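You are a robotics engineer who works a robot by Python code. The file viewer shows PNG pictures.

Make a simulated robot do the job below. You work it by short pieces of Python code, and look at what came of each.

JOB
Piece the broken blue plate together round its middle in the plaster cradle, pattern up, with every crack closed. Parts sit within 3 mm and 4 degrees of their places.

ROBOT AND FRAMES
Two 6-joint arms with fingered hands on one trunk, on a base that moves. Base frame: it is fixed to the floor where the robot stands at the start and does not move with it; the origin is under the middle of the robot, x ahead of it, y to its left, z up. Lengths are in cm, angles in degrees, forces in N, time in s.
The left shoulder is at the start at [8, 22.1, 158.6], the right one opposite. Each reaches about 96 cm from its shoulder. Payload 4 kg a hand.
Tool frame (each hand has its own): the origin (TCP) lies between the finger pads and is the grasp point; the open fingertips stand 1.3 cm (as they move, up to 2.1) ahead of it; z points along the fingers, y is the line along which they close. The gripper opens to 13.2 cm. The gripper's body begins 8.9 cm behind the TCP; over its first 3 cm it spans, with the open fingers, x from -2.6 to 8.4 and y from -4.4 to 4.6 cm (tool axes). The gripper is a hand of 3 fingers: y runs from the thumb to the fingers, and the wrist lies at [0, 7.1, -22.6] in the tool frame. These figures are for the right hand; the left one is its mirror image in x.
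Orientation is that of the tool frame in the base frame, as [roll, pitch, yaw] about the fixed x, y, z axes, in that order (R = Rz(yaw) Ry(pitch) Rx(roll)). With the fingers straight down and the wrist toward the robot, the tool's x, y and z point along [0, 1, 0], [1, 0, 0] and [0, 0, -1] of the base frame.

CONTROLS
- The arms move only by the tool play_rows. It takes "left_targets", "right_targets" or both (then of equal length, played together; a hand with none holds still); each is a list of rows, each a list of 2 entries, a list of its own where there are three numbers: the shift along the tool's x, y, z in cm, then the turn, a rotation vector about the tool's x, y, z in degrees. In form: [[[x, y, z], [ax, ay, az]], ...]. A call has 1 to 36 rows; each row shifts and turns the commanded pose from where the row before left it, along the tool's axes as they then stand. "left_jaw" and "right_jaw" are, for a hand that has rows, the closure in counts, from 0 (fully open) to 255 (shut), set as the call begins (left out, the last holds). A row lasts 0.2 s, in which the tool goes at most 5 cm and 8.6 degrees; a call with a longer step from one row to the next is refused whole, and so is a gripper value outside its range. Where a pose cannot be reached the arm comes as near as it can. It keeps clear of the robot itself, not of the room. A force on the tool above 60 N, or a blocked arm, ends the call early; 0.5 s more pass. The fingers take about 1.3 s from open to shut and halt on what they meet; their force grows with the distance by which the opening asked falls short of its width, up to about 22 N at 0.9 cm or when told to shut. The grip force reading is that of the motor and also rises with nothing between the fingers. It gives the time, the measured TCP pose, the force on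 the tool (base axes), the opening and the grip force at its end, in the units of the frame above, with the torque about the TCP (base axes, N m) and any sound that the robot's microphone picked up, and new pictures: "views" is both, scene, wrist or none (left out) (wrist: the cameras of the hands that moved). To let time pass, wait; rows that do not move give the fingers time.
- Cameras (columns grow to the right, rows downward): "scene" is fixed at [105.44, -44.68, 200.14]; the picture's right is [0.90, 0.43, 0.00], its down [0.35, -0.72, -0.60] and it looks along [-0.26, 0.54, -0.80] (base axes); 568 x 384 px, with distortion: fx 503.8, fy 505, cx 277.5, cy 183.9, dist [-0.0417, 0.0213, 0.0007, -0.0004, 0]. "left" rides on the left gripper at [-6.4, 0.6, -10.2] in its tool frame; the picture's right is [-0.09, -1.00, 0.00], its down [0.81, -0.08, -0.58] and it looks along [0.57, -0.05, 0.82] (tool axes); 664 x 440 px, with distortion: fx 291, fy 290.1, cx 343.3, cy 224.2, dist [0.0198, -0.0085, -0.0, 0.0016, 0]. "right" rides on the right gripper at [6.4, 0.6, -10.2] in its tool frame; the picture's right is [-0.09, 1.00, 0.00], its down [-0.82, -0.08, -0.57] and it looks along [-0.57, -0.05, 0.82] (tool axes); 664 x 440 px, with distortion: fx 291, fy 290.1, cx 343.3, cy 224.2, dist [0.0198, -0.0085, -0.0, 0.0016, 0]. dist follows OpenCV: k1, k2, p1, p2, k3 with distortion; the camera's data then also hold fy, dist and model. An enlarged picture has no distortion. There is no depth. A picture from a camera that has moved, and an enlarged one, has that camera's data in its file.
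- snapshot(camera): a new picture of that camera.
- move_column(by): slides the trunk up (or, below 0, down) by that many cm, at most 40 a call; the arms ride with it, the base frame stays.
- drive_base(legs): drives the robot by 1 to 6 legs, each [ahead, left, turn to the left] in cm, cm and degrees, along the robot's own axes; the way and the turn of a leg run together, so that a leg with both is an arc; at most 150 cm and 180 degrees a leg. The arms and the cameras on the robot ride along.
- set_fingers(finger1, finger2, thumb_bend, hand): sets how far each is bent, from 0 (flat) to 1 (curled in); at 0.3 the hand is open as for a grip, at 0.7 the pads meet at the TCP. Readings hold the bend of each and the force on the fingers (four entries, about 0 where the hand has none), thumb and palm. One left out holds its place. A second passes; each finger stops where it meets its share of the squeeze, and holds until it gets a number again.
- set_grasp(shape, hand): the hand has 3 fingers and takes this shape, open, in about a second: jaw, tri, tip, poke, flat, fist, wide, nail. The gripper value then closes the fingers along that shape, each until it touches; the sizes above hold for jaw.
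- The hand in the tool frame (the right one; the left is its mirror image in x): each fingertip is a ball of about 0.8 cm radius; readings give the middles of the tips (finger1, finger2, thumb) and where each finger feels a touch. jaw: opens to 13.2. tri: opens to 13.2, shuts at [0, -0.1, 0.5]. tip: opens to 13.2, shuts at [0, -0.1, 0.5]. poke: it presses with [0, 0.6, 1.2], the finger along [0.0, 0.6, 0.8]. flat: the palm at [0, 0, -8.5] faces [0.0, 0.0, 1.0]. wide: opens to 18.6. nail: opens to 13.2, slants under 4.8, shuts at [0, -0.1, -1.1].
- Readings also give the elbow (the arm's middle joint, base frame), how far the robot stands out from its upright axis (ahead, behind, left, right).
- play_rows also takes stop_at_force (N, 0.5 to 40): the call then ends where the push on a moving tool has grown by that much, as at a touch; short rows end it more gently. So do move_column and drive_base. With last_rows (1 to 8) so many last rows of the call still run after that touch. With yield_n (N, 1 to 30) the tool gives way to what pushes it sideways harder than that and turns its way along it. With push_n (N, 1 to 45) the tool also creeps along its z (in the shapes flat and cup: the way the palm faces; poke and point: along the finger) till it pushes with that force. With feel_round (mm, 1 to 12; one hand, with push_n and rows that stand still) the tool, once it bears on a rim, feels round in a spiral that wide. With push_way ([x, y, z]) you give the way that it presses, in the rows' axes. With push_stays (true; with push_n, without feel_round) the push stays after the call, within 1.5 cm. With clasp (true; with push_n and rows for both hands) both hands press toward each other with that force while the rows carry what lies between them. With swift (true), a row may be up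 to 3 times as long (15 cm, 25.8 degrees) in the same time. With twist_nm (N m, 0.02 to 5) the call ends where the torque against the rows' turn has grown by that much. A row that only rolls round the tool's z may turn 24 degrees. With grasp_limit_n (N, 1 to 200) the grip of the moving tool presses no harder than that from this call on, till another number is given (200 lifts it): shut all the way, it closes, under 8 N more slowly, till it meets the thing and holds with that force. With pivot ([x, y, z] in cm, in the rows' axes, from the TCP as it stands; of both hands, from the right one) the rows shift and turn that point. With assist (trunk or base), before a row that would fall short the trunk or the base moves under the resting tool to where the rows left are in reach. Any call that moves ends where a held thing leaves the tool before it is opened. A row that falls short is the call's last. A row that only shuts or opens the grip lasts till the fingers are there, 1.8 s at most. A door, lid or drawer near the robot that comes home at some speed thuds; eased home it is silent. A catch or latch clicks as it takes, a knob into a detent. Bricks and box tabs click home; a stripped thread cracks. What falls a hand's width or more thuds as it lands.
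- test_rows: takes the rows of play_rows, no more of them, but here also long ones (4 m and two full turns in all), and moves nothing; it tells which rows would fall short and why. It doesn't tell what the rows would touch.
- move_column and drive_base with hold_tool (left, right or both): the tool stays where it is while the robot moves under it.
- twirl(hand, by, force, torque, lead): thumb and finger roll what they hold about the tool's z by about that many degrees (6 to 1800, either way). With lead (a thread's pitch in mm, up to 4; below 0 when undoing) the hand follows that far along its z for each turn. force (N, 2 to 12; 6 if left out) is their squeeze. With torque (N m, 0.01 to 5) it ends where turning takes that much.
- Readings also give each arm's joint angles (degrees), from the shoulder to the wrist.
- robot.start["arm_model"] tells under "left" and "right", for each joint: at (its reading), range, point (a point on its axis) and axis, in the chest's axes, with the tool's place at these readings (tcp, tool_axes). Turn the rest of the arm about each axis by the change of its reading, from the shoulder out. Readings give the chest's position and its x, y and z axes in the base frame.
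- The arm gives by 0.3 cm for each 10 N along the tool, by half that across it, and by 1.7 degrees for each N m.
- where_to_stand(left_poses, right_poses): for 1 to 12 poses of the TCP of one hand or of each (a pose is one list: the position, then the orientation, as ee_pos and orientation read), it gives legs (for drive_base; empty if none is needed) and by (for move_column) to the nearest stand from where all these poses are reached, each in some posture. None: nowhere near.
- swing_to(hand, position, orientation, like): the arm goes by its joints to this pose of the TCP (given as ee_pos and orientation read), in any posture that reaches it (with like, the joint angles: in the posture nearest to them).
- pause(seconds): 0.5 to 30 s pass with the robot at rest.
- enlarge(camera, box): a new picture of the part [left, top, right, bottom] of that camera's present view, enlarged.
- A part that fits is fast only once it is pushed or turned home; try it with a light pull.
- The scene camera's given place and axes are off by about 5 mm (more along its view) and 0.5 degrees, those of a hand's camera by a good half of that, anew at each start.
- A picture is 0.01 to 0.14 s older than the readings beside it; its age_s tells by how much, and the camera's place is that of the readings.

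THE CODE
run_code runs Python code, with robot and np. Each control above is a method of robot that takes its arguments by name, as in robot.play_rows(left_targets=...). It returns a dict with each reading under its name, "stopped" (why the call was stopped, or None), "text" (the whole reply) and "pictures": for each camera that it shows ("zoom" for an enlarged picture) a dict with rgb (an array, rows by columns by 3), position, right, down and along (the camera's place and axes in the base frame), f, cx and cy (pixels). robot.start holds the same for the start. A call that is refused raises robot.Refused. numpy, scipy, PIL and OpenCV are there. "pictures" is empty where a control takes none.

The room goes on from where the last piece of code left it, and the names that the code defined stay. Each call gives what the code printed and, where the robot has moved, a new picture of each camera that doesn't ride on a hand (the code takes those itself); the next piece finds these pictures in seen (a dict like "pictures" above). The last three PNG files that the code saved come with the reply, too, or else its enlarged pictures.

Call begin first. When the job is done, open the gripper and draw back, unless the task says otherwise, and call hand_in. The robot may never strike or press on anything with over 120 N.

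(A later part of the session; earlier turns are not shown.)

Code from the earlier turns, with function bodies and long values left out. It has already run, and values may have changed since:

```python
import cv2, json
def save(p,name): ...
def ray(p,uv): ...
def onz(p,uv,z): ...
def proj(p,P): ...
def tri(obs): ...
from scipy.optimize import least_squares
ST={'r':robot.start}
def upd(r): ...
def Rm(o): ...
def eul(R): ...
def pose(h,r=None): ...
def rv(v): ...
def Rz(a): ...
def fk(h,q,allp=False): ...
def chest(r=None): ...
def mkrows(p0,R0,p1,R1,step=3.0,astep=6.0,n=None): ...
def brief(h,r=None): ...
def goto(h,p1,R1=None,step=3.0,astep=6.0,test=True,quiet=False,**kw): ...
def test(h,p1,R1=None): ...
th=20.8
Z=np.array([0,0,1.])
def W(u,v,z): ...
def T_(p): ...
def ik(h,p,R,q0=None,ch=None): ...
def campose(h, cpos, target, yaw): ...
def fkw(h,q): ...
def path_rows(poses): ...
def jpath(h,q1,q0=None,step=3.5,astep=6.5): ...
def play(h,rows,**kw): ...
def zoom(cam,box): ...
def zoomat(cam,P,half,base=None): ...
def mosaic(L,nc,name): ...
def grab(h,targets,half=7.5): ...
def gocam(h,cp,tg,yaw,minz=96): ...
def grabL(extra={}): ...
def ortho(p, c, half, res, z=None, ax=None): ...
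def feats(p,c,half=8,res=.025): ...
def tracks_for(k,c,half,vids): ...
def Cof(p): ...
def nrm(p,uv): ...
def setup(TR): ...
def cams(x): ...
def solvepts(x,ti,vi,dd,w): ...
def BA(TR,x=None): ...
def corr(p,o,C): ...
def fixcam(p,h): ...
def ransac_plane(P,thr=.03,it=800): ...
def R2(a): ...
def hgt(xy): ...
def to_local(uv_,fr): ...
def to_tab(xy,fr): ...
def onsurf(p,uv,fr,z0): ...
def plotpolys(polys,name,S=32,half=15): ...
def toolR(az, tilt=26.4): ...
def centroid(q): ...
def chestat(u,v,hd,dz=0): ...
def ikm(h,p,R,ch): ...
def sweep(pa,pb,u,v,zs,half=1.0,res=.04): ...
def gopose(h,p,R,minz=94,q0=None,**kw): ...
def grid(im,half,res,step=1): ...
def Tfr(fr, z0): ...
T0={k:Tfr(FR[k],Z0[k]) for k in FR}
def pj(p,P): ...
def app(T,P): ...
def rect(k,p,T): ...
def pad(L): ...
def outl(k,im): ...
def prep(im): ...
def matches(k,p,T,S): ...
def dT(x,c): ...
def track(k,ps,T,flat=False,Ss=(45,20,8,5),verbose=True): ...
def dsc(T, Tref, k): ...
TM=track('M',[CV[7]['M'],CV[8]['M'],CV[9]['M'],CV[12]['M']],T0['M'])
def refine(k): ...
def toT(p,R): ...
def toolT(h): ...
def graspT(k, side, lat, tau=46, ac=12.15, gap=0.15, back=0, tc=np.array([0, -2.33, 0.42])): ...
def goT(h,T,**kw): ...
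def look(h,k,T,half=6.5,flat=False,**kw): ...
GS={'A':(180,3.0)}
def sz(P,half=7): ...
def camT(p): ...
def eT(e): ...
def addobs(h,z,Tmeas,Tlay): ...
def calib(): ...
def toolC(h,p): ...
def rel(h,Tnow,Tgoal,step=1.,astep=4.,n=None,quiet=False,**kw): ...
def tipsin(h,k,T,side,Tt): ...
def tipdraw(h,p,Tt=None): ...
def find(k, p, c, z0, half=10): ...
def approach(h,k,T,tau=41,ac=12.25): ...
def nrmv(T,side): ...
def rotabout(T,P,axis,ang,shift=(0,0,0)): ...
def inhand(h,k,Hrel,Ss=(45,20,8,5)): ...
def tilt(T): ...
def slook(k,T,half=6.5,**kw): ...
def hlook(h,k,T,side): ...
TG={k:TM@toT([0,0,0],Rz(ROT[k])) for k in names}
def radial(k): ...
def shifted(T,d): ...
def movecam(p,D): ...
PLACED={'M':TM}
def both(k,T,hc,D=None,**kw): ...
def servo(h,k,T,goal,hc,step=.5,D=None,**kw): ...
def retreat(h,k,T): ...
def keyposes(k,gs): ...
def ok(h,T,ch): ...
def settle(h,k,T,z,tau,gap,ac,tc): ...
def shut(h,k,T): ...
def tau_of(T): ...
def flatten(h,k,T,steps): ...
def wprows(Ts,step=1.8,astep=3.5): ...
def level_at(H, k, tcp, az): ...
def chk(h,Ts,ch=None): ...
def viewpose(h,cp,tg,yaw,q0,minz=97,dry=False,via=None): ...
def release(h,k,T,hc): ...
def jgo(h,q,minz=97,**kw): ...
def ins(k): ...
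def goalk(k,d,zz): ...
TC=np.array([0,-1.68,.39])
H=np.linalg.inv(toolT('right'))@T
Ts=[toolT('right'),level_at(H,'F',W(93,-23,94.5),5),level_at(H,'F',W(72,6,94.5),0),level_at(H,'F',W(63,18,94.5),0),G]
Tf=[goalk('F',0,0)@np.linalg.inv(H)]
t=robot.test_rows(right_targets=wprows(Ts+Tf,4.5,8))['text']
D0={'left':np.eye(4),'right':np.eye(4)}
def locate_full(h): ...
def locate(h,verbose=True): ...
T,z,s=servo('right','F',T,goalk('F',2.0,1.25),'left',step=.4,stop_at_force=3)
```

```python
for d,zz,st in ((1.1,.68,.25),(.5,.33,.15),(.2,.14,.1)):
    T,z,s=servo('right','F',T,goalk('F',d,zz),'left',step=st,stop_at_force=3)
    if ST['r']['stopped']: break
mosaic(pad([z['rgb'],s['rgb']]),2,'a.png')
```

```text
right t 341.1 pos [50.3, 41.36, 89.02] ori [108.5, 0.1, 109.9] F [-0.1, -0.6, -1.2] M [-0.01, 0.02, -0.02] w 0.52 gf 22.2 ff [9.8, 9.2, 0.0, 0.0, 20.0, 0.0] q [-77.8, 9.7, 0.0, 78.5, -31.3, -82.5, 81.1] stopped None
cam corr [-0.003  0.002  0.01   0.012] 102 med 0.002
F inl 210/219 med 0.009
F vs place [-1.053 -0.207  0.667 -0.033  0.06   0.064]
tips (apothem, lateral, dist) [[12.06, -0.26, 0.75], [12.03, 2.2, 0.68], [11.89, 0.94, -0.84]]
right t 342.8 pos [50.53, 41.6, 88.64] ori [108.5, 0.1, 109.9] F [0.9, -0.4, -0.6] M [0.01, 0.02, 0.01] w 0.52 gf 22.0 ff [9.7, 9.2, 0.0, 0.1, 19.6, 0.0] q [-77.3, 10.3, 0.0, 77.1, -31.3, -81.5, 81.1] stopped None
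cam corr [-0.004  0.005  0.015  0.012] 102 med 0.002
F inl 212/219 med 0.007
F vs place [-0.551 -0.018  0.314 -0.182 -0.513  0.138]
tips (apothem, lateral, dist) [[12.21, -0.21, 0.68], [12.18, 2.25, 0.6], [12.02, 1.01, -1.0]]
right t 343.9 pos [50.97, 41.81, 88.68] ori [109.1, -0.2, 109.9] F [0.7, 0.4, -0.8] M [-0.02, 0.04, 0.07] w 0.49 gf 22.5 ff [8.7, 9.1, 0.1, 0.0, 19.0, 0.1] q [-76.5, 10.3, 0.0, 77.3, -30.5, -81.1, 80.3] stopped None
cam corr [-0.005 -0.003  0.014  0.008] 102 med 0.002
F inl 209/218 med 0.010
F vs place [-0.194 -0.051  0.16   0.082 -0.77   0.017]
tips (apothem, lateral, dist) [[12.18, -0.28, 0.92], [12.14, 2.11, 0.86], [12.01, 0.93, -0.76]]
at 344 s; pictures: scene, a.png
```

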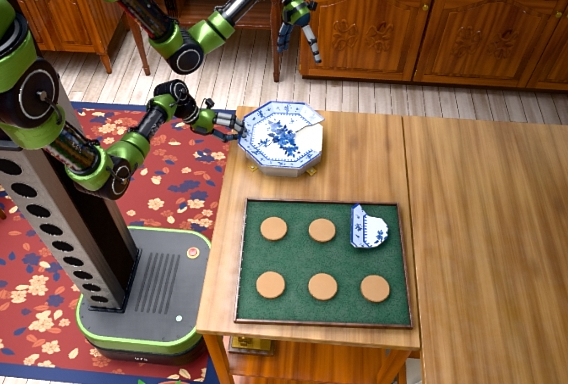

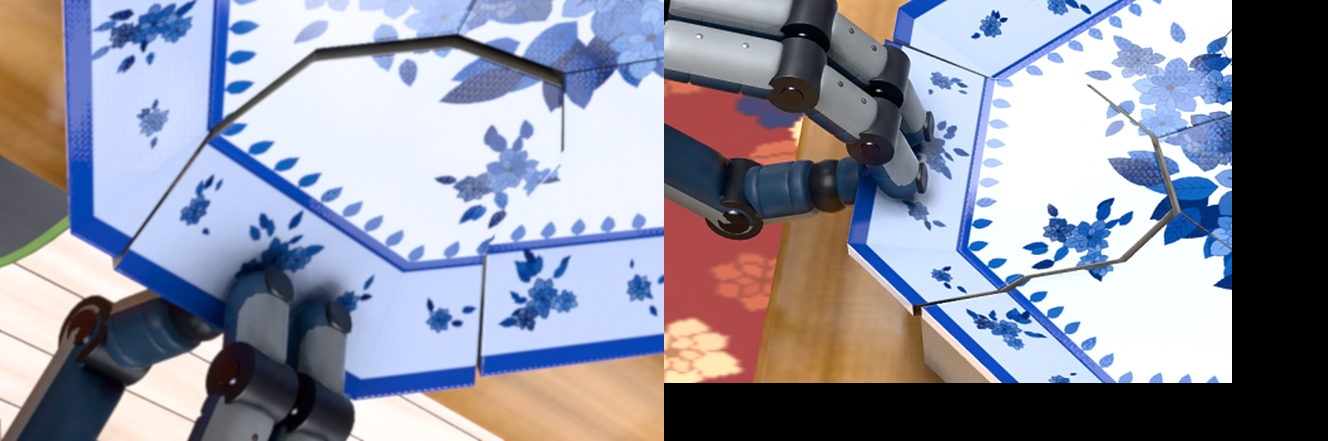

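```python
T,z,s=servo('right','F',T,goalk('F',.03,.03),'left',step=.06,stop_at_force=3)
e=dsc(T,TG['F'],'F')
if np.abs(e[:3]).max()<.13 and np.abs(e[3:]).max()<1: T,z,s=release('right','F',T,'left')
mosaic(pad([z['rgb'],s['rgb']]),2,'a.png')
D=locate('left')
for k in 'ABDE': both(k,PLACED[k],'left',D,verbose=False)
```

```text
right t 345.0 pos [51.05, 41.78, 88.5] ori [109.7, -0.2, 109.8] F [0.2, 0.5, -1.6] M [-0.02, 0.04, 0.02] w 0.49 gf 21.3 ff [8.9, 9.2, 0.0, 0.0, 19.1, 0.0] q [-76.1, 10.4, 0.0, 77.4, -29.8, -81.3, 79.8] stopped None
cam corr [-0.011  0.005  0.018  0.007] 102 med 0.002
F inl 210/219 med 0.011
F vs place [ 0.003 -0.021  0.079  0.406 -0.206  0.352]
tips (apothem, lateral, dist) [[12.18, -0.09, 0.63], [12.21, 2.17, 0.67], [12.07, 1.0, -0.94]]
right t 346.6 pos [51.13, 41.83, 88.37] ori [109.6, -0.2, 109.8] F [-0.6, 0.1, -0.3] M [0.01, -0.03, 0.02] w 2.35 gf 0.1 ff [0.0, 0.0, 0.1, 0.0, 0.0, 0.1] q [-76.1, 10.6, 0.0, 77.1, -29.9, -81.2, 80.0] stopped None
cam corr [-0.006 -0.003  0.012  0.007] 102 med 0.002
F inl 206/223 med 0.011
F vs place [ 0.059 -0.006  0.    -0.011  0.083  0.194]
tips (apothem, lateral, dist) [[12.18, -0.08, 2.17], [12.24, 2.29, 2.13], [11.77, 1.01, -1.92]]
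cam corr [-0.006 -0.002  0.013  0.007] 102 med 0.002
A vs place [ 0.045  0.021  0.014 -0.153  0.126  0.169]
B vs place [ 0.027  0.022  0.008 -0.019  0.076 -0.092]
D vs place [ 0.     0.011 -0.001  0.17   0.051 -0.074]
E vs place [-0.008  0.075  0.014 -0.123 -0.081  0.043]
at 347 s; pictures: scene, a.png
```

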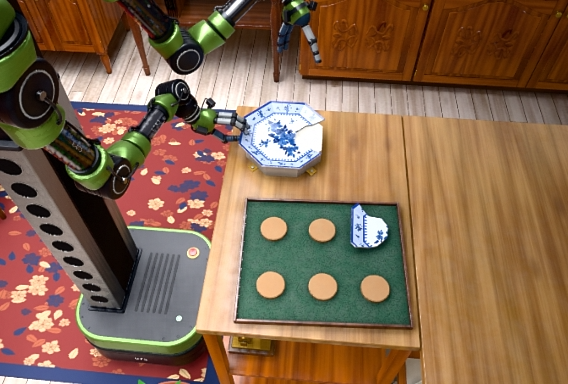

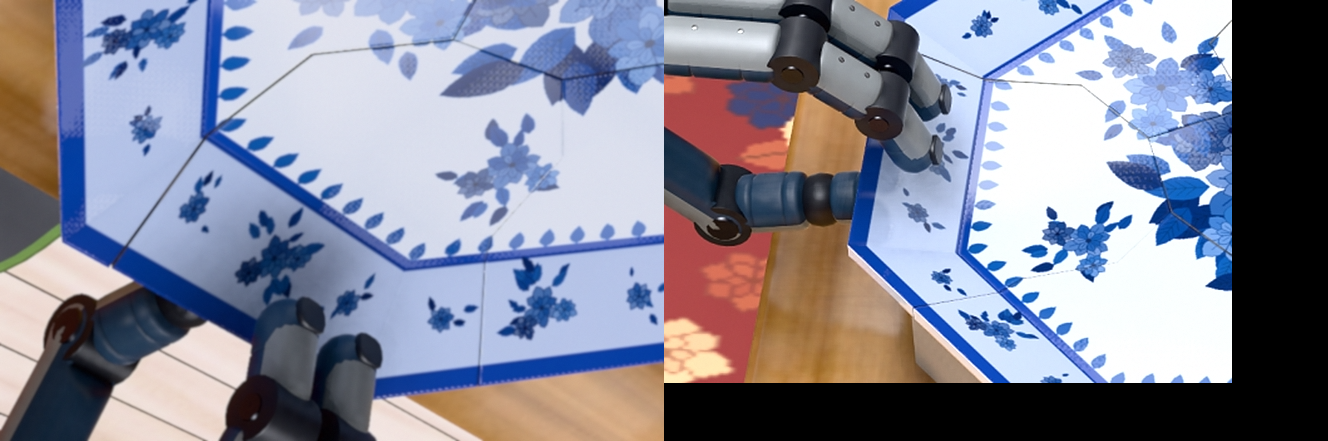

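```python
retreat('right','F',T)
D=locate('left')
for k in 'ABDE': PLACED[k]=both(k,PLACED[k],'left',D,verbose=False)[0]
PLACED['F']=both('F',T,'left',D,verbose=False)[0]
Ts=[toolT('right'),toT(W(66,8,100),toolR(0,20)),toT(W(76,-20,102),toolR(-10,18))]
t=robot.test_rows(right_targets=wprows(Ts,4.5,8))['text'];print(t)
if t.startswith('every'):
    play('right',wprows(Ts,3,5));jgo('right',[50,-16,0,126,17,-75,-10])
for cp,tg,yaw in ((W(78,52,116),W(70,85,0),-60),(W(78,52,116),W(70,85,0),-90),(W(78,52,116),W(70,85,0),-30)):
    p,R=campose('left',cp,tg,yaw+th);print(ik('left',p,R),T_(p))
```

```text
right t 349.1 pos [47.02, 40.44, 95.67] ori [109.7, -0.2, 109.8] F [0.7, 0.7, 0.4] M [0.01, 0.02, -0.01] w 2.35 gf 0.0 ff [0.0, 0.0, 0.1, 0.0, 0.1, 0.1] q [-81.5, 8.8, 0.0, 91.5, -30.2, -94.7, 78.3] stopped None
cam corr [-0.008 -0.004  0.015  0.005] 102 med 0.002
A vs place [ 0.045  0.021  0.013 -0.148  0.127  0.166]
B vs place [ 0.027  0.022  0.008 -0.018  0.07  -0.092]
D vs place [ 0.001  0.011 -0.001  0.171  0.06  -0.078]
E vs place [-0.008  0.075  0.014 -0.12  -0.079  0.044]
F vs place [ 0.061 -0.004  0.002 -0.006  0.118  0.161]
every row is in reach
right fingertips at the last pose, as now bent (base frame): [[78.9, 9.5, 103.8], [79.4, 7.2, 103.8], [77.8, 8.1, 99.9]]
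[[ 76.  76.  75.  71.]
 [-20. -29. -38. -47.]
 [102. 101. 102. 102.]]
right t 355.9 pos [81.96, -25.76, 103.52] ori [102.5, -9.8, 74.6] F [-0.1, 1.0, -0.1] M [0.01, 0.01, 0.01] w 2.35 gf 0.0 ff [0.0, 0.0, 0.0, 0.0, 0.0, 0.0] q [50.4, -16.2, 0.0, 126.2, 17.1, -75.1, -10.2] stopped None
(array([ 41.369,  12.426,   0.   , 110.502,  31.306, -96.598,  67.073]), 3.5492610327978664e-14, 18.401598748835468) [ 77.729  55.62  104.503]
(array([  45.626,   19.573,    0.   ,  101.131,   38.416, -115.   ,   43.609]), 1.700418311704772, 2.842170943040401e-14) [ 77.826  55.313 104.409]
(array([ 32.364,   7.551,   0.   , 113.233,  11.066, -74.497,  95.234]), 3.288406516885634e-14, 33.76737596790743) [ 77.486  55.828 104.579]
at 356 s; pictures: scene, 764_zoom.png, 766_zoom.png, 767_zoom.png
```

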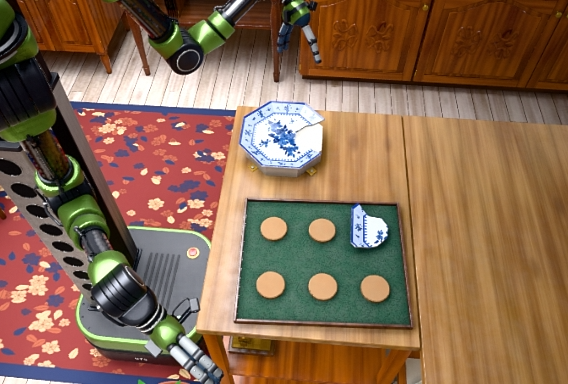

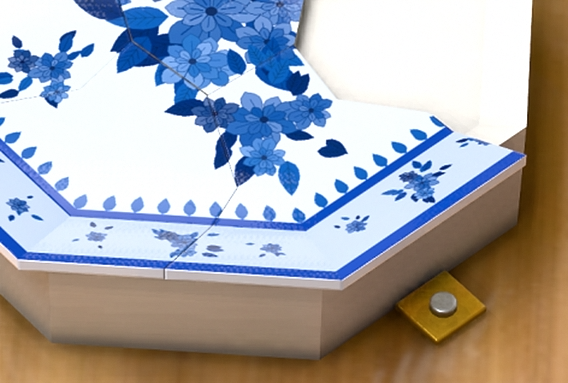

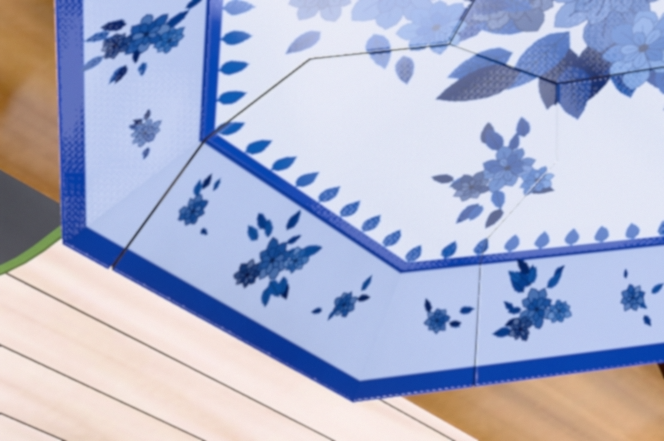

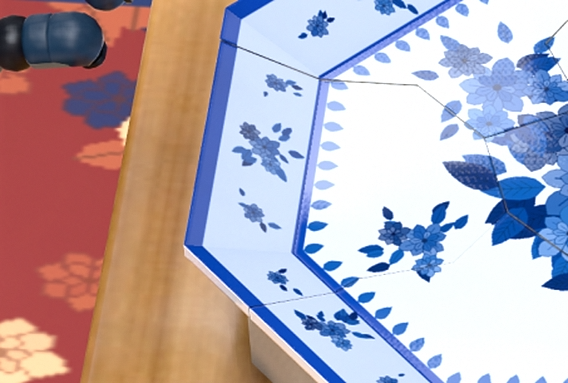

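```python
p,R=campose('left',W(76,54,116),W(66,82,0),-30+th);q,e,m=ik('left',p,R);print(q,e)
jgo('left',q)
f=fixcam(robot.snapshot(camera='left')['pictures']['left'],'left')
o=grid(cv2.resize(ortho(f,W(60,80,0),90,.25)[0],(720,720)),90,.25,step=30)
mosaic(pad([f['rgb'],o]),2,'a.png')
a=TG['C']@graspT('C',*GS['C'],tau=19,tc=TC);b=goalk('C',3,7)@graspT('C',*GS['C'],tau=19,tc=TC)
for u,v,hd in ((60,76,-90),(70,76,-90),(80,76,-90),(80,80,-90),(90,76,-90),(70,80,-75)):
    print((u,v,hd),[[ok('left',T_k,chestat(u,v,hd,dz)) for T_k in (a,b)] for dz in (-10,-15)])
```

```text
[ 36.567   7.478   0.    114.35   14.938 -78.294  93.039] 2.4421137676578387e-14
[[ 78.  78.  78.  77.]
 [ 39.  44.  49.  54.]
 [104. 102. 102. 103.]]
left t 358.6 pos [50.05, 80.55, 104.54] ori [160.0, 41.9, -114.8] F [1.1, 1.0, 0.3] M [-0.02, 0.0, -0.01] w 13.18 gf 0.0 ff [0.0, 0.1, 0.1, 0.1, 0.1, 0.1] q [36.8, 7.6, 0.0, 114.4, 15.0, -78.6, 93.1] stopped None
(60, 76, -90) [[27, 13], [17, 5]]
(70, 76, -90) [[27, 15], [19, 7]]
(80, 76, -90) [[32, 19], [24, 12]]
(80, 80, -90) [[35, 22], [26, 14]]
(90, 76, -90) [[38, 25], [30, 18]]
(70, 80, -75) [[-1, 27], [32, 18]]
at 359 s; pictures: scene, a.png
```

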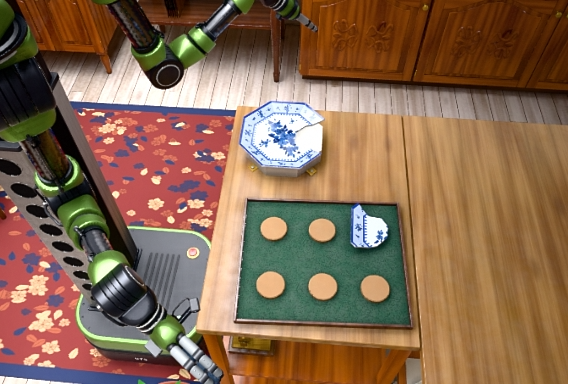

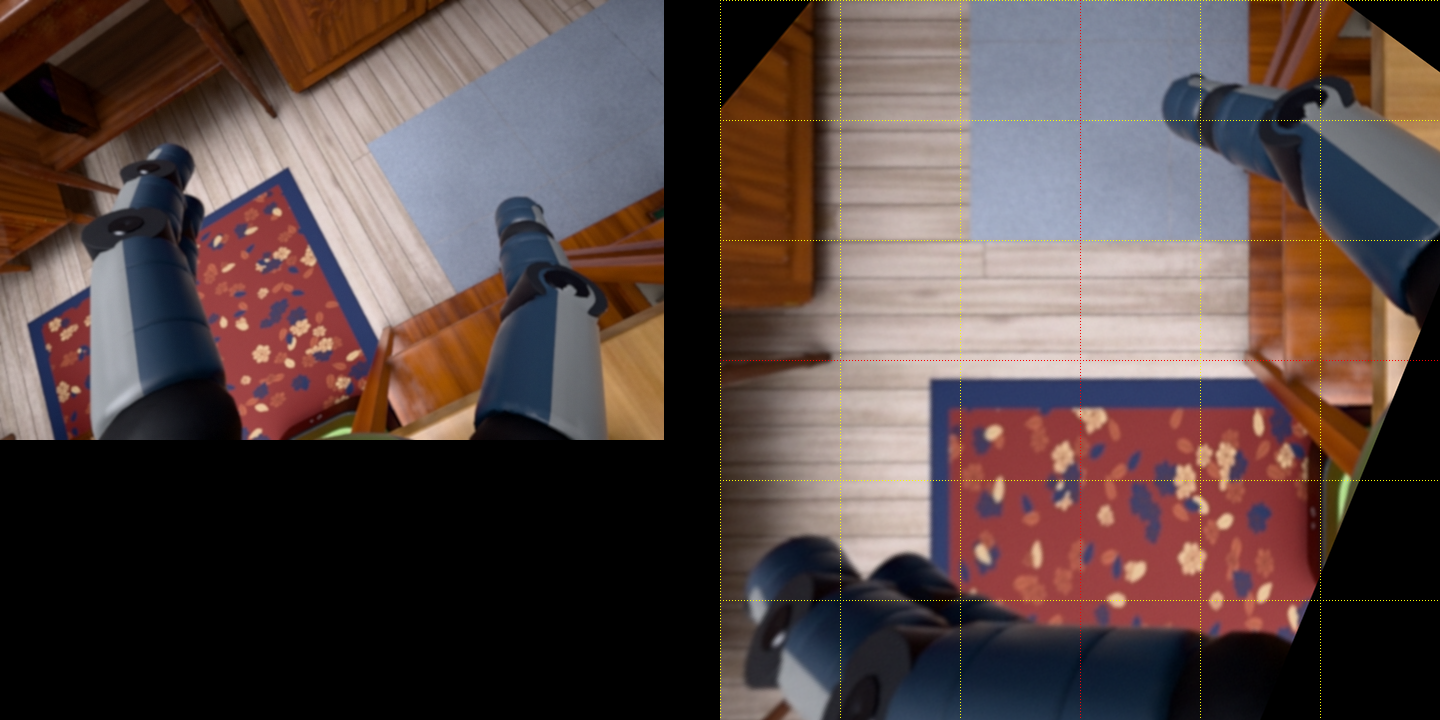

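```python
upd(robot.play_rows(left_targets=[[[0,0,0],[0,0,0]]]*2,left_jaw=224))
Tp=shifted(T0['C']@graspT('C',*GS['C'],tau=44,back=3.5,gap=.3,tc=TC),Z*5)
Tm=toT(W(84,20,103),toolR(-5,25));q,e,m=ik('left',Tm[:3,3],Tm[:3,:3]);print(q,e)
if jgo('left',q,minz=96):
    Ts=[toolT('left'),shifted(Tp,Z*4),Tp];t=robot.test_rows(left_targets=wprows(Ts,4.5,8))['text'];print(t)
    if t.startswith('every'):
        r=play('left',wprows(Ts,3,5));brief('left');print(r['left_fingertips'])
        T,z=approach('left','C',T0['C'],tau=44,ac=12.35)
        s=sz(pose('left')[0]);mosaic(pad([tipdraw('left',z),s['rgb']]),2,'a.png')
```

```text
[ -0.315  -2.689   0.    120.984   1.96  -93.448  -3.923] 9.29703929603082e-14
[[ 75.  78.  81.  83.  85.  85.  85.  84.]
 [ 57.  54.  50.  45.  39.  33.  26.  20.]
 [104. 105. 105. 105. 105. 105. 104. 103.]]
left t 366.3 pos [71.58, 48.77, 103.1] ori [115.3, -0.2, 105.8] F [0.1, -0.4, -0.6] M [0.01, -0.02, -0.03] w 1.59 gf 0.0 ff [0.1, 0.0, 0.1, 0.0, 0.0, 0.1] q [-0.3, -2.8, 0.0, 120.8, 1.6, -93.2, -4.0] stopped None
every row is in reach
left fingertips at the last pose, as now bent (base frame): [[91.4, 26.1, 93.1], [90.6, 28.4, 93.1], [88.8, 26.4, 90.8]]
left t 370.0 pos [89.7, 26.65, 92.43] ori [133.9, -0.1, 110.5] F [0.0, 0.6, -0.2] M [-0.01, 0.0, 0.0] w 1.59 gf 0.1 ff [0.0, 0.1, 0.0, 0.1, 0.0, 0.0] q [-30.2, 30.4, 0.0, 65.2, -3.1, -90.3, 30.0] stopped None
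[[-1.22, 1.53, 0.48], [1.16, 1.62, 0.52], [0.02, -1.63, 0.37]]
  moved? [-0.065  0.028 -0.142 -0.017  0.108 -0.032]
  moved? [ 0.081 -0.071 -0.094 -0.011 -0.196  0.021]
  moved? [ 0.003 -0.055  0.074  0.065  0.093 -0.026]
C inl 82/87 med 0.008
  moved? [ 0.072  0.157 -0.002 -0.017  0.016 -0.024]
tips (apothem, lateral, dist) [[11.25, 1.51, 1.64], [11.18, -0.87, 1.7], [12.19, 0.28, -1.35]]
left t 375.4 pos [92.27, 27.53, 85.71] ori [134.0, 0.3, 109.9] F [-0.5, 0.4, -1.2] M [-0.02, -0.01, -0.02] w 1.59 gf 0.0 ff [0.0, 0.0, 0.0, 0.1, 0.0, 0.1] q [-28.8, 38.4, 0.0, 40.2, -2.7, -73.0, 28.9] stopped None
at 375 s; pictures: scene, a.png
```

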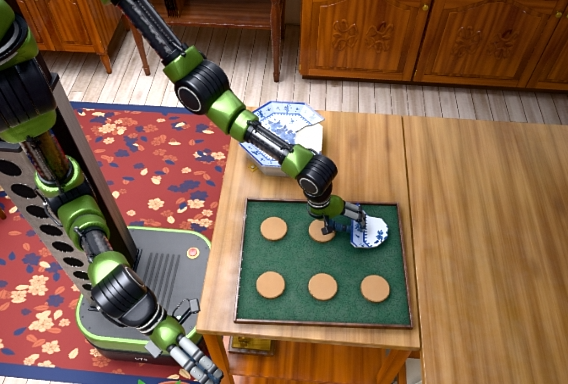

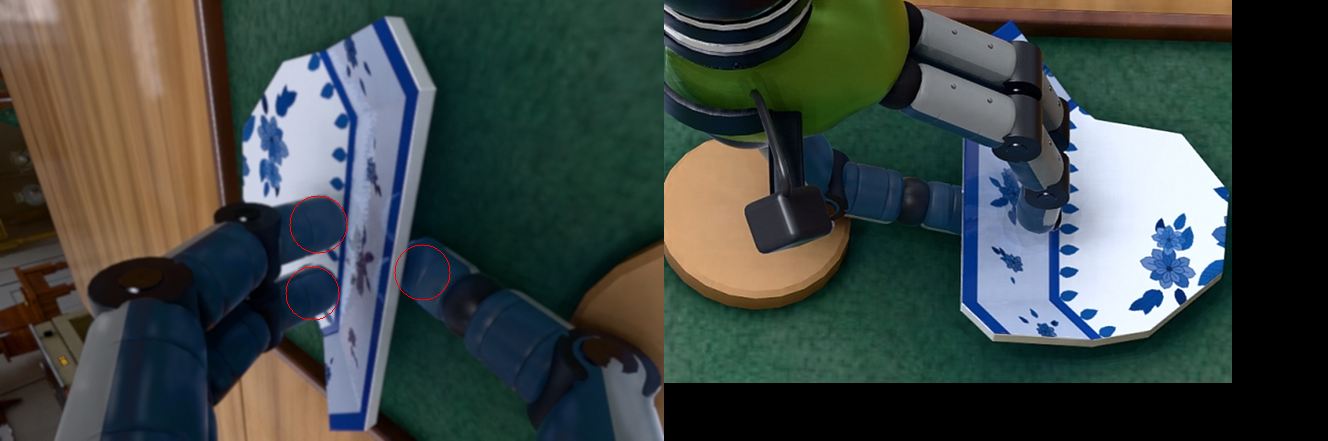

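```python
T,z=settle('left','C',T,z,44,.14,12.45,TC)
T,z=shut('left','C',T)
T,s=flatten('left','C',T,[(-4,.6),(-6,.7),(-7,.8),(-9,.9)])
mosaic(pad([zoom('left',[200,100,500,300])['rgb'],s['rgb']]),2,'a.png')
```

```text
left t 376.2 pos [92.23, 27.7, 85.89] ori [134.1, -0.2, 110.0] F [-0.3, -0.3, 0.2] M [-0.04, -0.02, 0.0] w 1.59 gf 0.0 ff [0.0, 0.0, 0.0, 0.0, 0.0, 0.1] q [-28.9, 38.3, 0.0, 40.7, -3.1, -73.8, 29.0] stopped None
C inl 86/91 med 0.007
  moved? [-0.089 -0.016 -0.012  0.083  0.052 -0.059]
tips (apothem, lateral, dist) [[11.3, 1.4, 1.76], [11.24, -0.98, 1.83], [12.24, 0.16, -1.22]]
left t 377.9 pos [92.26, 27.7, 85.92] ori [133.9, -0.2, 110.0] F [0.7, -0.3, 0.5] M [0.06, -0.11, 0.03] w 0.38 gf 22.2 ff [11.3, 10.2, 0.1, 0.1, 20.6, 0.0] q [-28.9, 38.2, 0.0, 41.0, -3.2, -73.7, 29.1] stopped None
[[-1.2, 0.55, 0.45], [1.2, 0.63, 0.4], [-0.03, -1.12, 0.25]] [[-1.21, 0.17, 0.61], [1.19, 0.09, 0.56], [0.04, -0.48, 0.08]]
C inl 65/66 med 0.007
  moved? [-0.015 -0.044  0.045  0.161  1.118  0.027]
tips (apothem, lateral, dist) [[11.63, 1.38, 0.72], [11.65, -1.02, 0.81], [12.22, 0.21, -0.82]]
tau 40.4 [1.5, 0.0, 0.0] 22.0 [9.6, 9.5, 0.0, 0.0, 19.3, 0.0] None
   tilt [0.99 5.64] c [99.172 -6.743 84.838]
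tips (apothem, lateral, dist) [[11.76, 1.53, 0.9], [11.66, -0.81, 0.93], [12.04, 0.34, -0.62]]
tau 34.3 [-0.6, -0.1, -0.5] 22.1 [10.1, 9.6, 0.0, 0.0, 20.5, 0.0] None
   tilt [ 0.91 10.98] c [99.023 -6.757 85.381]
tips (apothem, lateral, dist) [[11.87, 1.62, 0.76], [11.8, -0.83, 0.9], [11.92, 0.45, -0.85]]
tau 27.3 [0.1, 0.3, -1.0] 22.2 [10.3, 9.8, 0.0, 0.1, 21.1, 0.0] None
   tilt [1.04 7.53] c [99.144 -6.776 86.329]
tips (apothem, lateral, dist) [[11.93, 1.51, 0.73], [11.89, -0.94, 0.85], [11.98, 0.39, -0.73]]
tau 18.5 [0.1, 0.0, -0.4] 22.6 [10.0, 10.1, 0.0, 0.0, 21.2, 0.1] None
   tilt [ 0.99 -1.07] c [99.216 -6.749 87.548]
tips (apothem, lateral, dist) [[11.94, 1.56, 0.86], [11.91, -0.83, 0.91], [11.94, 0.39, -0.72]]
at 385 s; pictures: scene, a.png
```

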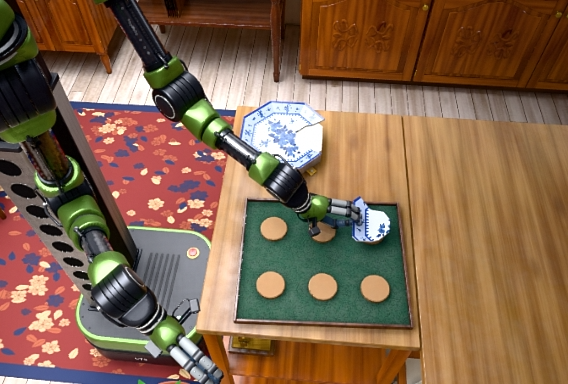

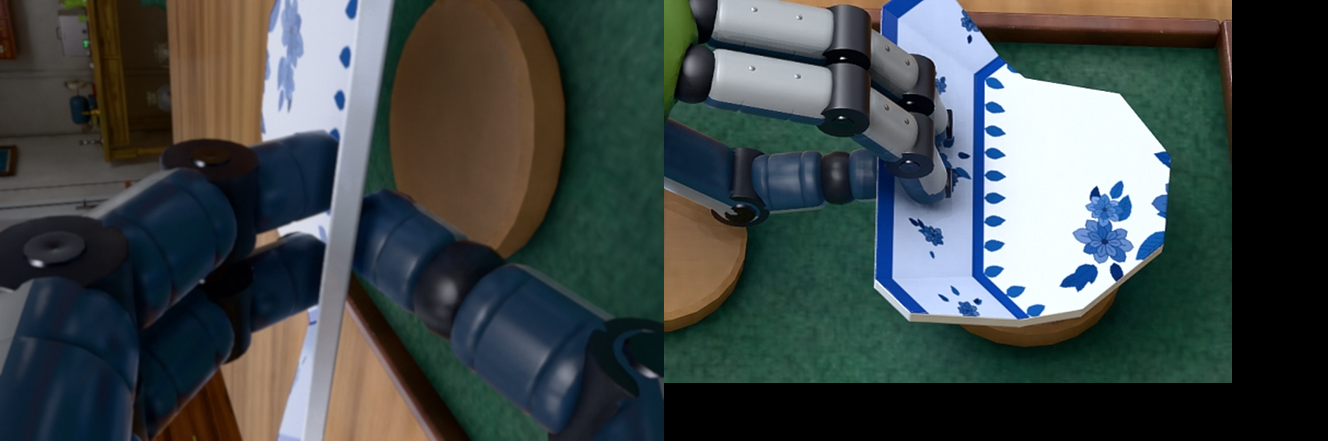

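```python
H=np.linalg.inv(toolT('left'))@T
Ts=[toolT('left'),level_at(H,'C',W(93,-6,97),-3),level_at(H,'C',W(86,8,98),-35)]
t=robot.test_rows(left_targets=wprows(Ts,4.5,8))['text'];print(t)
if t.startswith('every'):
    r=play('left',wprows(Ts));brief('left')
    z0=zoom('left',[240,100,440,233])
    r=upd(robot.drive_base(legs=[[-5,30,0]],stop_at_force=15));brief('left');print(T_(np.array(r['chest position'])),r['robot x, y, heading'])
    z1=zoom('left',[240,100,440,233]);mosaic([z0,z1],2,'a.png')
```

```text
every row is in reach
left fingertips at the last pose, as now bent (base frame): [[77.9, 36.7, 98.3], [78.5, 39.0, 98.3], [77.5, 38.0, 96.9]]
left t 388.7 pos [77.62, 38.07, 98.02] ori [109.0, 0.4, 76.2] F [-0.3, -0.1, -0.8] M [0.01, 0.07, -0.01] w 0.31 gf 22.6 ff [9.3, 10.0, 0.1, 0.0, 20.2, 0.0] q [-4.4, -0.4, 0.0, 106.0, 15.5, -78.6, -29.3] stopped None
left t 395.2 pos [62.31, 64.33, 97.92] ori [109.0, 0.7, 75.9] F [-0.4, 0.1, -1.3] M [-0.01, 0.05, 0.01] w 0.31 gf 22.6 ff [9.2, 10.0, 0.0, 0.0, 20.3, 0.0] q [-4.2, -0.3, 0.0, 105.9, 15.9, -78.9, -29.6] stopped None
[ 20.186  29.794 144.15 ] [8.19, 35.11, 20.4]
at 395 s; pictures: scene, a.png
```

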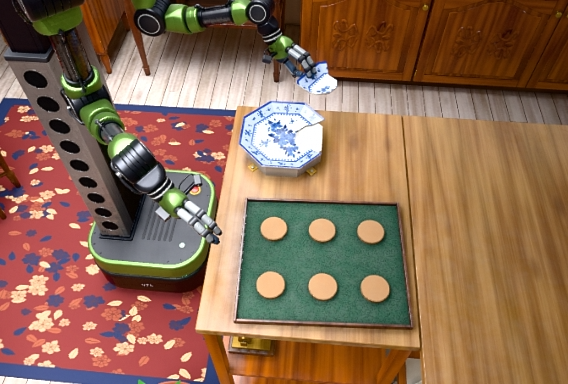

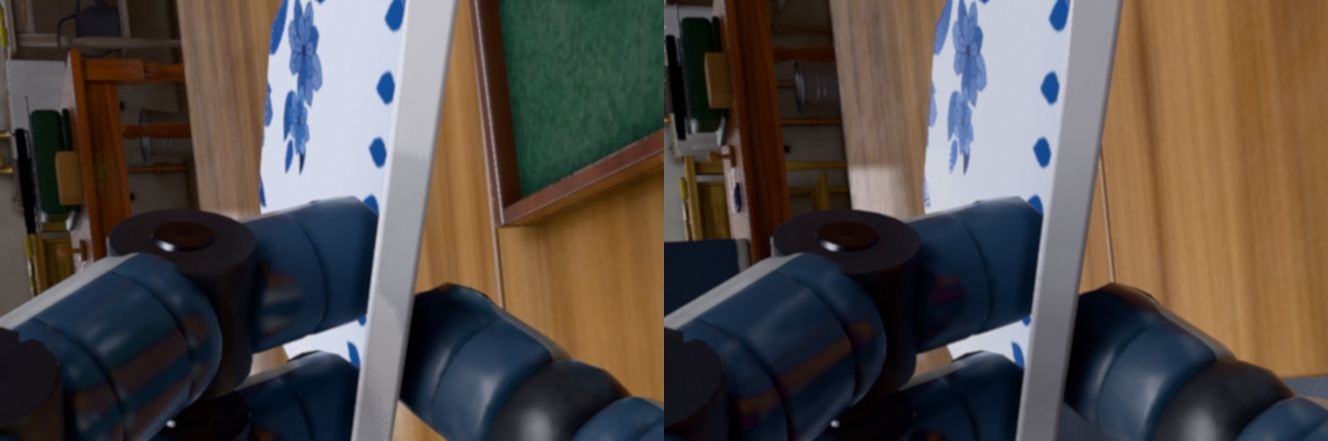

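```python
def basepose(): r=ST['r'];x,y,hd=r['robot x, y, heading'];return np.r_[T_(np.array([x,y,0]))[:2],hd-th]
r=upd(robot.drive_base(legs=[[0,24,-20]],stop_at_force=15));brief('left');print(basepose(),T_(pose('left')[0]))
b=basepose()
if not r['stopped'] and b[1]>50:
    r=upd(robot.drive_base(legs=[[0,26,-25]],stop_at_force=15));brief('left');print(basepose(),T_(pose('left')[0]))
z1=zoom('left',[240,100,440,233]);mosaic([z0,z1],2,'a.png')
```

```text
left t 400.4 pos [64.83, 67.58, 98.0] ori [109.1, 0.7, 56.0] F [-0.9, 0.2, -1.8] M [0.02, 0.0, -0.02] w 0.31 gf 22.1 ff [9.2, 10.0, 0.0, 0.0, 20.3, 0.1] q [-4.2, -0.3, 0.0, 105.9, 15.9, -78.9, -29.6] stopped None
[ 24.401  53.395 -20.1  ] [84.603 40.154 98.   ]
left t 406.1 pos [68.23, 65.37, 97.99] ori [109.1, 0.7, 30.3] F [-0.7, -0.4, -1.5] M [0.08, 0.04, 0.0] w 0.31 gf 21.7 ff [9.1, 10.0, 0.0, 0.0, 20.3, 0.0] q [-5.2, -1.2, 0.0, 107.7, 15.1, -79.2, -28.6] stopped None
[ 38.189  74.794 -45.7  ] [86.996 36.881 97.99 ]
at 406 s; pictures: scene, a.png
```

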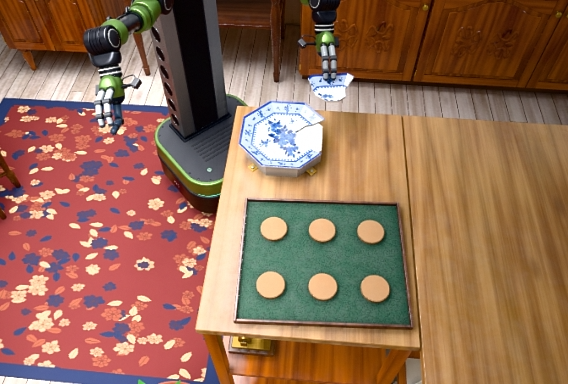

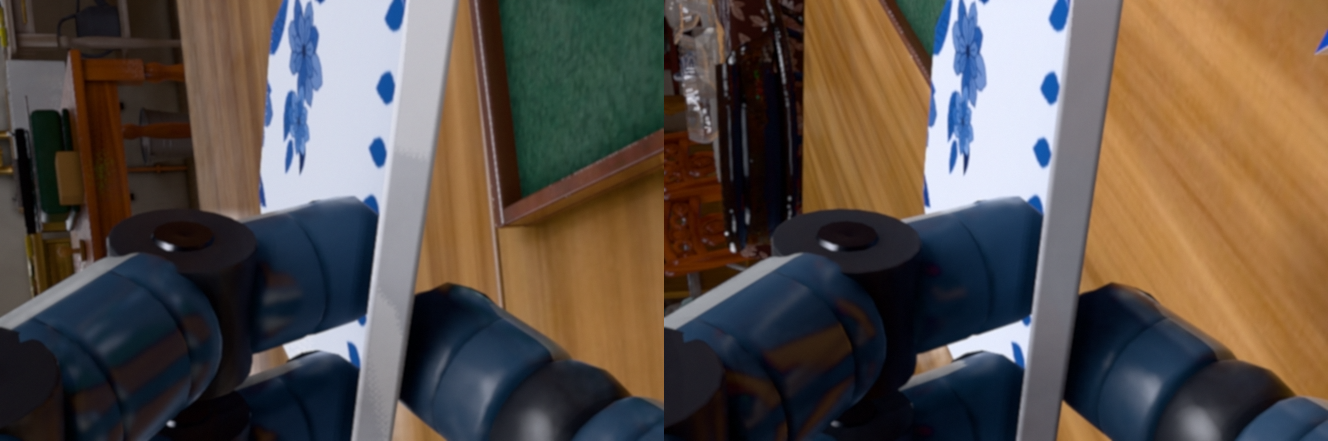

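```python
r=upd(robot.drive_base(legs=[[12.8,45.5,-44.3]],stop_at_force=15));brief('left');print(basepose(),T_(pose('left')[0]))
T,s=slook('C',toolT('left')@H);tipsin('left','C',T,180,toolT('left'));print(tilt(T))
H=np.linalg.inv(toolT('left'))@T
G=goalk('C',3,4)@np.linalg.inv(H);print(T_(G[:3,3]),tau_of(G))
Ts=[toolT('left'),level_at(H,'C',W(93,21,95),-165),G]
Tf=[goalk('C',0,0)@np.linalg.inv(H)];Tf.append(shifted(Tf[0],W(4.5,0,2.3)))
chk('left',Ts+Tf);t=robot.test_rows(left_targets=wprows(Ts+Tf,4.5,8))['text'];print(t)
for cp in (W(72,36,114),W(68,30,115)):
  for yaw in (-200,-180,-160,-140,-120):
    p,R=campose('right',cp,W(80,22,87),yaw+th);q,e,m=ik('right',p,R,[-10,0,0,110,40,-60,70])
    if e<.05: print(T_(cp),yaw,q.round(),round(m),T_(p).round())
```

```text
left t 415.9 pos [79.64, 50.58, 97.76] ori [109.1, 0.6, -13.8] F [-0.5, -0.5, -1.6] M [0.03, 0.01, -0.03] w 0.31 gf 22.4 ff [9.2, 10.0, 0.0, 0.1, 20.4, 0.0] q [-4.2, -0.3, 0.0, 106.3, 15.9, -79.3, -29.5] stopped None
[ 83.7    79.905 -90.   ] [92.411 19.003 97.76 ]
C inl 80/85 med 0.006
tips (apothem, lateral, dist) [[12.0, 1.48, 0.73], [11.87, -0.87, 0.72], [11.86, 0.26, -0.88]]
[-0.69  1.03]
[90.095 22.512 92.234] 20.253308312031656
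[92.4 19.  97.8] [ -4.   0.   0. 106.  16. -80. -30.] 0.0 35
[93. 21. 95.] [  6.  13.   0.  85.  30. -94. -78.] 0.0 21
[90.1 22.5 92.2] [  3.  19.   0.  73.  30. -94. -92.] 0.0 21
[87.1 22.3 88.2] [ -0.  20.   0.  64.  30. -86. -93.] 0.0 29
[91.6 22.3 90.5] [  5.  20.   0.  69.  30. -92. -95.] 0.0 23
every row is in reach
left fingertips at the last pose, as now bent (base frame): [[76.7, 54.2, 91.1], [77.6, 51.9, 91.1], [77.7, 53.3, 89.7]]
[ 72.  36. 114.] -200 [-15. -24.   0. 129.  43. -36.  81.] 18 [ 75.  30. 104.]
[ 72.  36. 114.] -180 [ -4. -22.   0. 128.  61. -58.  53.] 19 [ 75.  30. 104.]
[ 72.  36. 114.] -160 [  3. -17.   0. 125.  66. -78.  40.] 22 [ 75.  30. 104.]
[ 72.  36. 114.] -140 [  7. -11.   0. 122.  65. -95.  29.] 20 [ 75.  30. 104.]
[ 72.  36. 114.] -120 [   8.   -4.    0.  118.   63. -111.   19.] 4 [ 76.  30. 104.]
[ 68.  30. 115.] -200 [ -3. -13.   0. 128.  49. -56.  92.] 19 [ 72.  26. 104.]
[ 68.  30. 115.] -180 [  5. -10.   0. 123.  67. -74.  66.] 24 [ 73.  26. 104.]
[ 68.  30. 115.] -160 [ 11.  -5.   0. 116.  74. -93.  50.] 22 [ 73.  26. 105.]
[ 68.  30. 115.] -140 [  12.    2.    0.  110.   75. -108.   38.] 7 [ 73.  27. 105.]
at 416 s; pictures: scene, 819_zoom.png
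```

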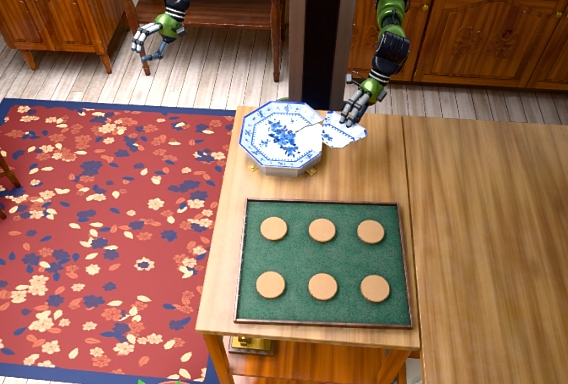

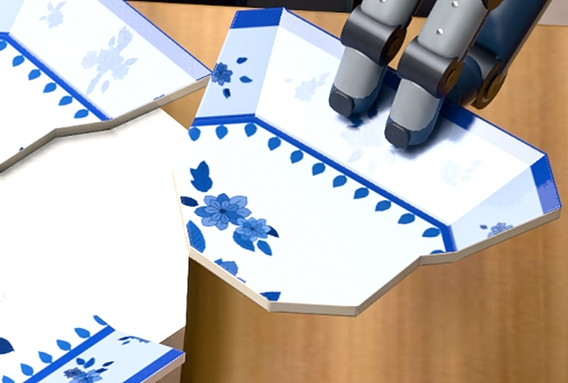

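```python
r=play('left',wprows(Ts));brief('left')
viewpose('right',W(68,32,115),W(80,22,87),-175,[5,-10,0,123,67,-74,66])
locate_full('right')
T,z,s=both('C',toolT('left')@H,'right');tipsin('left','C',T,180,toolT('left'))
mosaic(pad([z['rgb'],s['rgb']]),2,'a.png')
```

```text
left t 420.5 pos [76.19, 52.93, 92.44] ori [110.1, 0.3, -69.6] F [-0.7, -0.3, -1.0] M [0.02, -0.02, -0.02] w 0.31 gf 21.7 ff [9.2, 9.9, 0.0, 0.0, 20.1, 0.0] q [3.0, 18.4, 0.0, 73.9, 29.9, -93.9, -91.8] stopped None
[ 72.568  27.683 104.711] [  8. -13.   0. 123.  70. -77.  57.] 4.107352744542195e-12 23.76106188931729
[[ 31.  36.  43.  50.  58.  67.]
 [ 37.  33.  29.  27.  26.  26.]
 [103. 103. 104. 104. 104. 104.]]
right t 425.2 pos [58.39, 51.31, 105.11] ori [-154.1, -55.5, -75.5] F [-0.7, -0.9, 0.2] M [0.01, 0.03, -0.02] w 13.19 gf 0.1 ff [0.0, 0.0, 0.0, 0.0, 0.0, 0.0] q [7.4, -12.6, 0.0, 123.5, 70.3, -77.5, 57.2] stopped None
full [ 0.006  0.004 -0.021 -0.163 -0.032 -0.026] [('M', 116), ('A', 91), ('D', 105), ('B', 141), ('E', 138), ('F', 93)] med 0.005
cam corr [-0.004 -0.006  0.011  0.011] 116 med 0.002
C inl 170/176 med 0.005
C vs place [ 2.997  0.111  4.169 -0.178  0.147  0.338]
tips (apothem, lateral, dist) [[11.96, 1.52, 0.8], [11.83, -0.83, 0.78], [11.81, 0.31, -0.81]]
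at 425 s; pictures: scene, a.png
```

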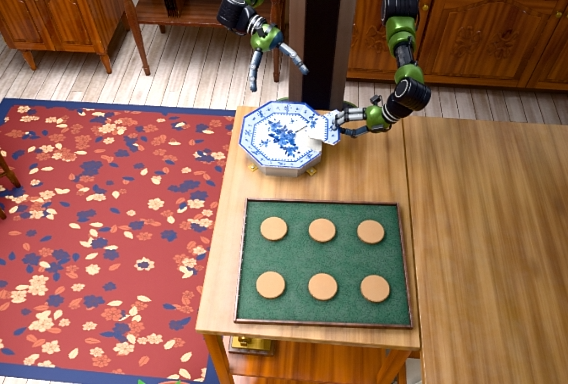

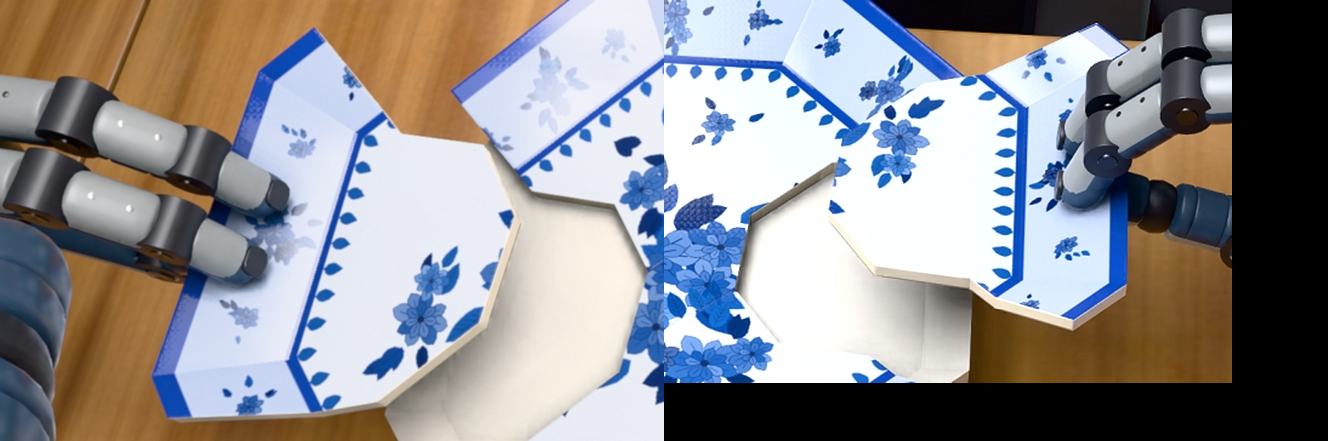

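```python
def goalC(d,zz): return shifted(goalk('C',d,zz),W(0,.02,0))
for d,zz,st in ((2.6,2.6,.7),(2.0,1.25,.4),(1.1,.68,.25),(.5,.33,.15),(.2,.14,.1)):
    T,z,s=servo('left','C',T,goalC(d,zz),'right',step=st,stop_at_force=3)
    if ST['r']['stopped'] or np.abs(dsc(T,goalC(d,zz),'C')[:3]).max()>.2: break
mosaic(pad([z['rgb'],s['rgb']]),2,'a.png')
```

```text
left t 426.3 pos [75.83, 52.81, 90.9] ori [110.1, 0.4, -70.2] F [0.3, 0.0, -1.4] M [0.01, -0.05, -0.02] w 0.31 gf 21.8 ff [9.2, 9.9, 0.0, 0.0, 20.1, 0.0] q [2.6, 18.7, 0.0, 70.9, 29.8, -91.8, -93.2] stopped None
cam corr [ 0.018 -0.005  0.058  0.004] 116 med 0.002
C inl 163/174 med 0.007
C vs place [ 2.663  0.243  2.713  0.057  0.105 -0.16 ]
tips (apothem, lateral, dist) [[11.88, 1.43, 0.76], [11.75, -0.92, 0.74], [11.74, 0.22, -0.85]]
left t 427.7 pos [75.18, 52.47, 89.41] ori [110.1, 0.3, -70.1] F [-0.2, -0.4, -1.6] M [0.02, -0.06, 0.01] w 0.31 gf 21.8 ff [9.2, 9.8, 0.0, 0.0, 20.1, 0.0] q [1.8, 19.2, 0.0, 67.8, 29.8, -88.9, -93.9] stopped None
cam corr [ 0.027 -0.007  0.059  0.006] 116 med 0.002
C inl 165/172 med 0.006
C vs place [ 1.995  0.174  1.197 -0.089  0.123 -0.173]
tips (apothem, lateral, dist) [[11.84, 1.41, 0.81], [11.71, -0.94, 0.79], [11.7, 0.2, -0.8]]
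left t 429.2 pos [74.4, 52.24, 88.88] ori [110.8, 0.5, -69.6] F [-0.5, -0.5, -1.6] M [0.02, -0.02, 0.01] w 0.31 gf 22.0 ff [9.2, 9.8, 0.0, 0.0, 20.1, 0.1] q [0.7, 19.0, 0.0, 67.6, 29.2, -87.9, -92.5] stopped None
cam corr [ 0.02  -0.001  0.067  0.004] 116 med 0.002
C inl 165/176 med 0.007
C vs place [ 1.173  0.182  0.675  0.148 -0.492  0.358]
tips (apothem, lateral, dist) [[11.84, 1.44, 0.76], [11.71, -0.91, 0.74], [11.7, 0.23, -0.85]]
left t 430.7 pos [73.74, 51.87, 88.46] ori [110.3, 0.1, -70.1] F [0.0, -0.4, -1.9] M [0.03, -0.01, 0.0] w 0.33 gf 21.8 ff [10.0, 10.4, 0.0, 0.0, 21.4, 0.1] q [-0.1, 19.5, 0.0, 65.9, 29.7, -86.5, -93.2] stopped None
cam corr [0.019 0.003 0.062 0.007] 116 med 0.002
C inl 168/175 med 0.007
C vs place [ 0.451  0.023  0.336 -0.47  -0.175 -0.045]
tips (apothem, lateral, dist) [[11.8, 1.5, 0.72], [11.66, -0.85, 0.7], [11.65, 0.29, -0.89]]
left t 431.8 pos [73.46, 51.77, 88.25] ori [109.8, 0.6, -70.2] F [0.2, -0.6, -2.0] M [0.01, -0.07, -0.01] w 0.33 gf 21.7 ff [9.9, 10.4, 0.0, 0.0, 21.4, 0.0] q [-0.2, 19.8, 0.0, 64.9, 30.2, -86.2, -93.2] stopped None
cam corr [ 0.024 -0.011  0.046  0.006] 116 med 0.002
C inl 165/175 med 0.007
C vs place [ 0.203  0.04   0.141 -0.018  0.273 -0.039]
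tips (apothem, lateral, dist) [[11.76, 1.49, 0.76], [11.62, -0.85, 0.73], [11.6, 0.29, -0.86]]
at 432 s; pictures: scene, a.png
```

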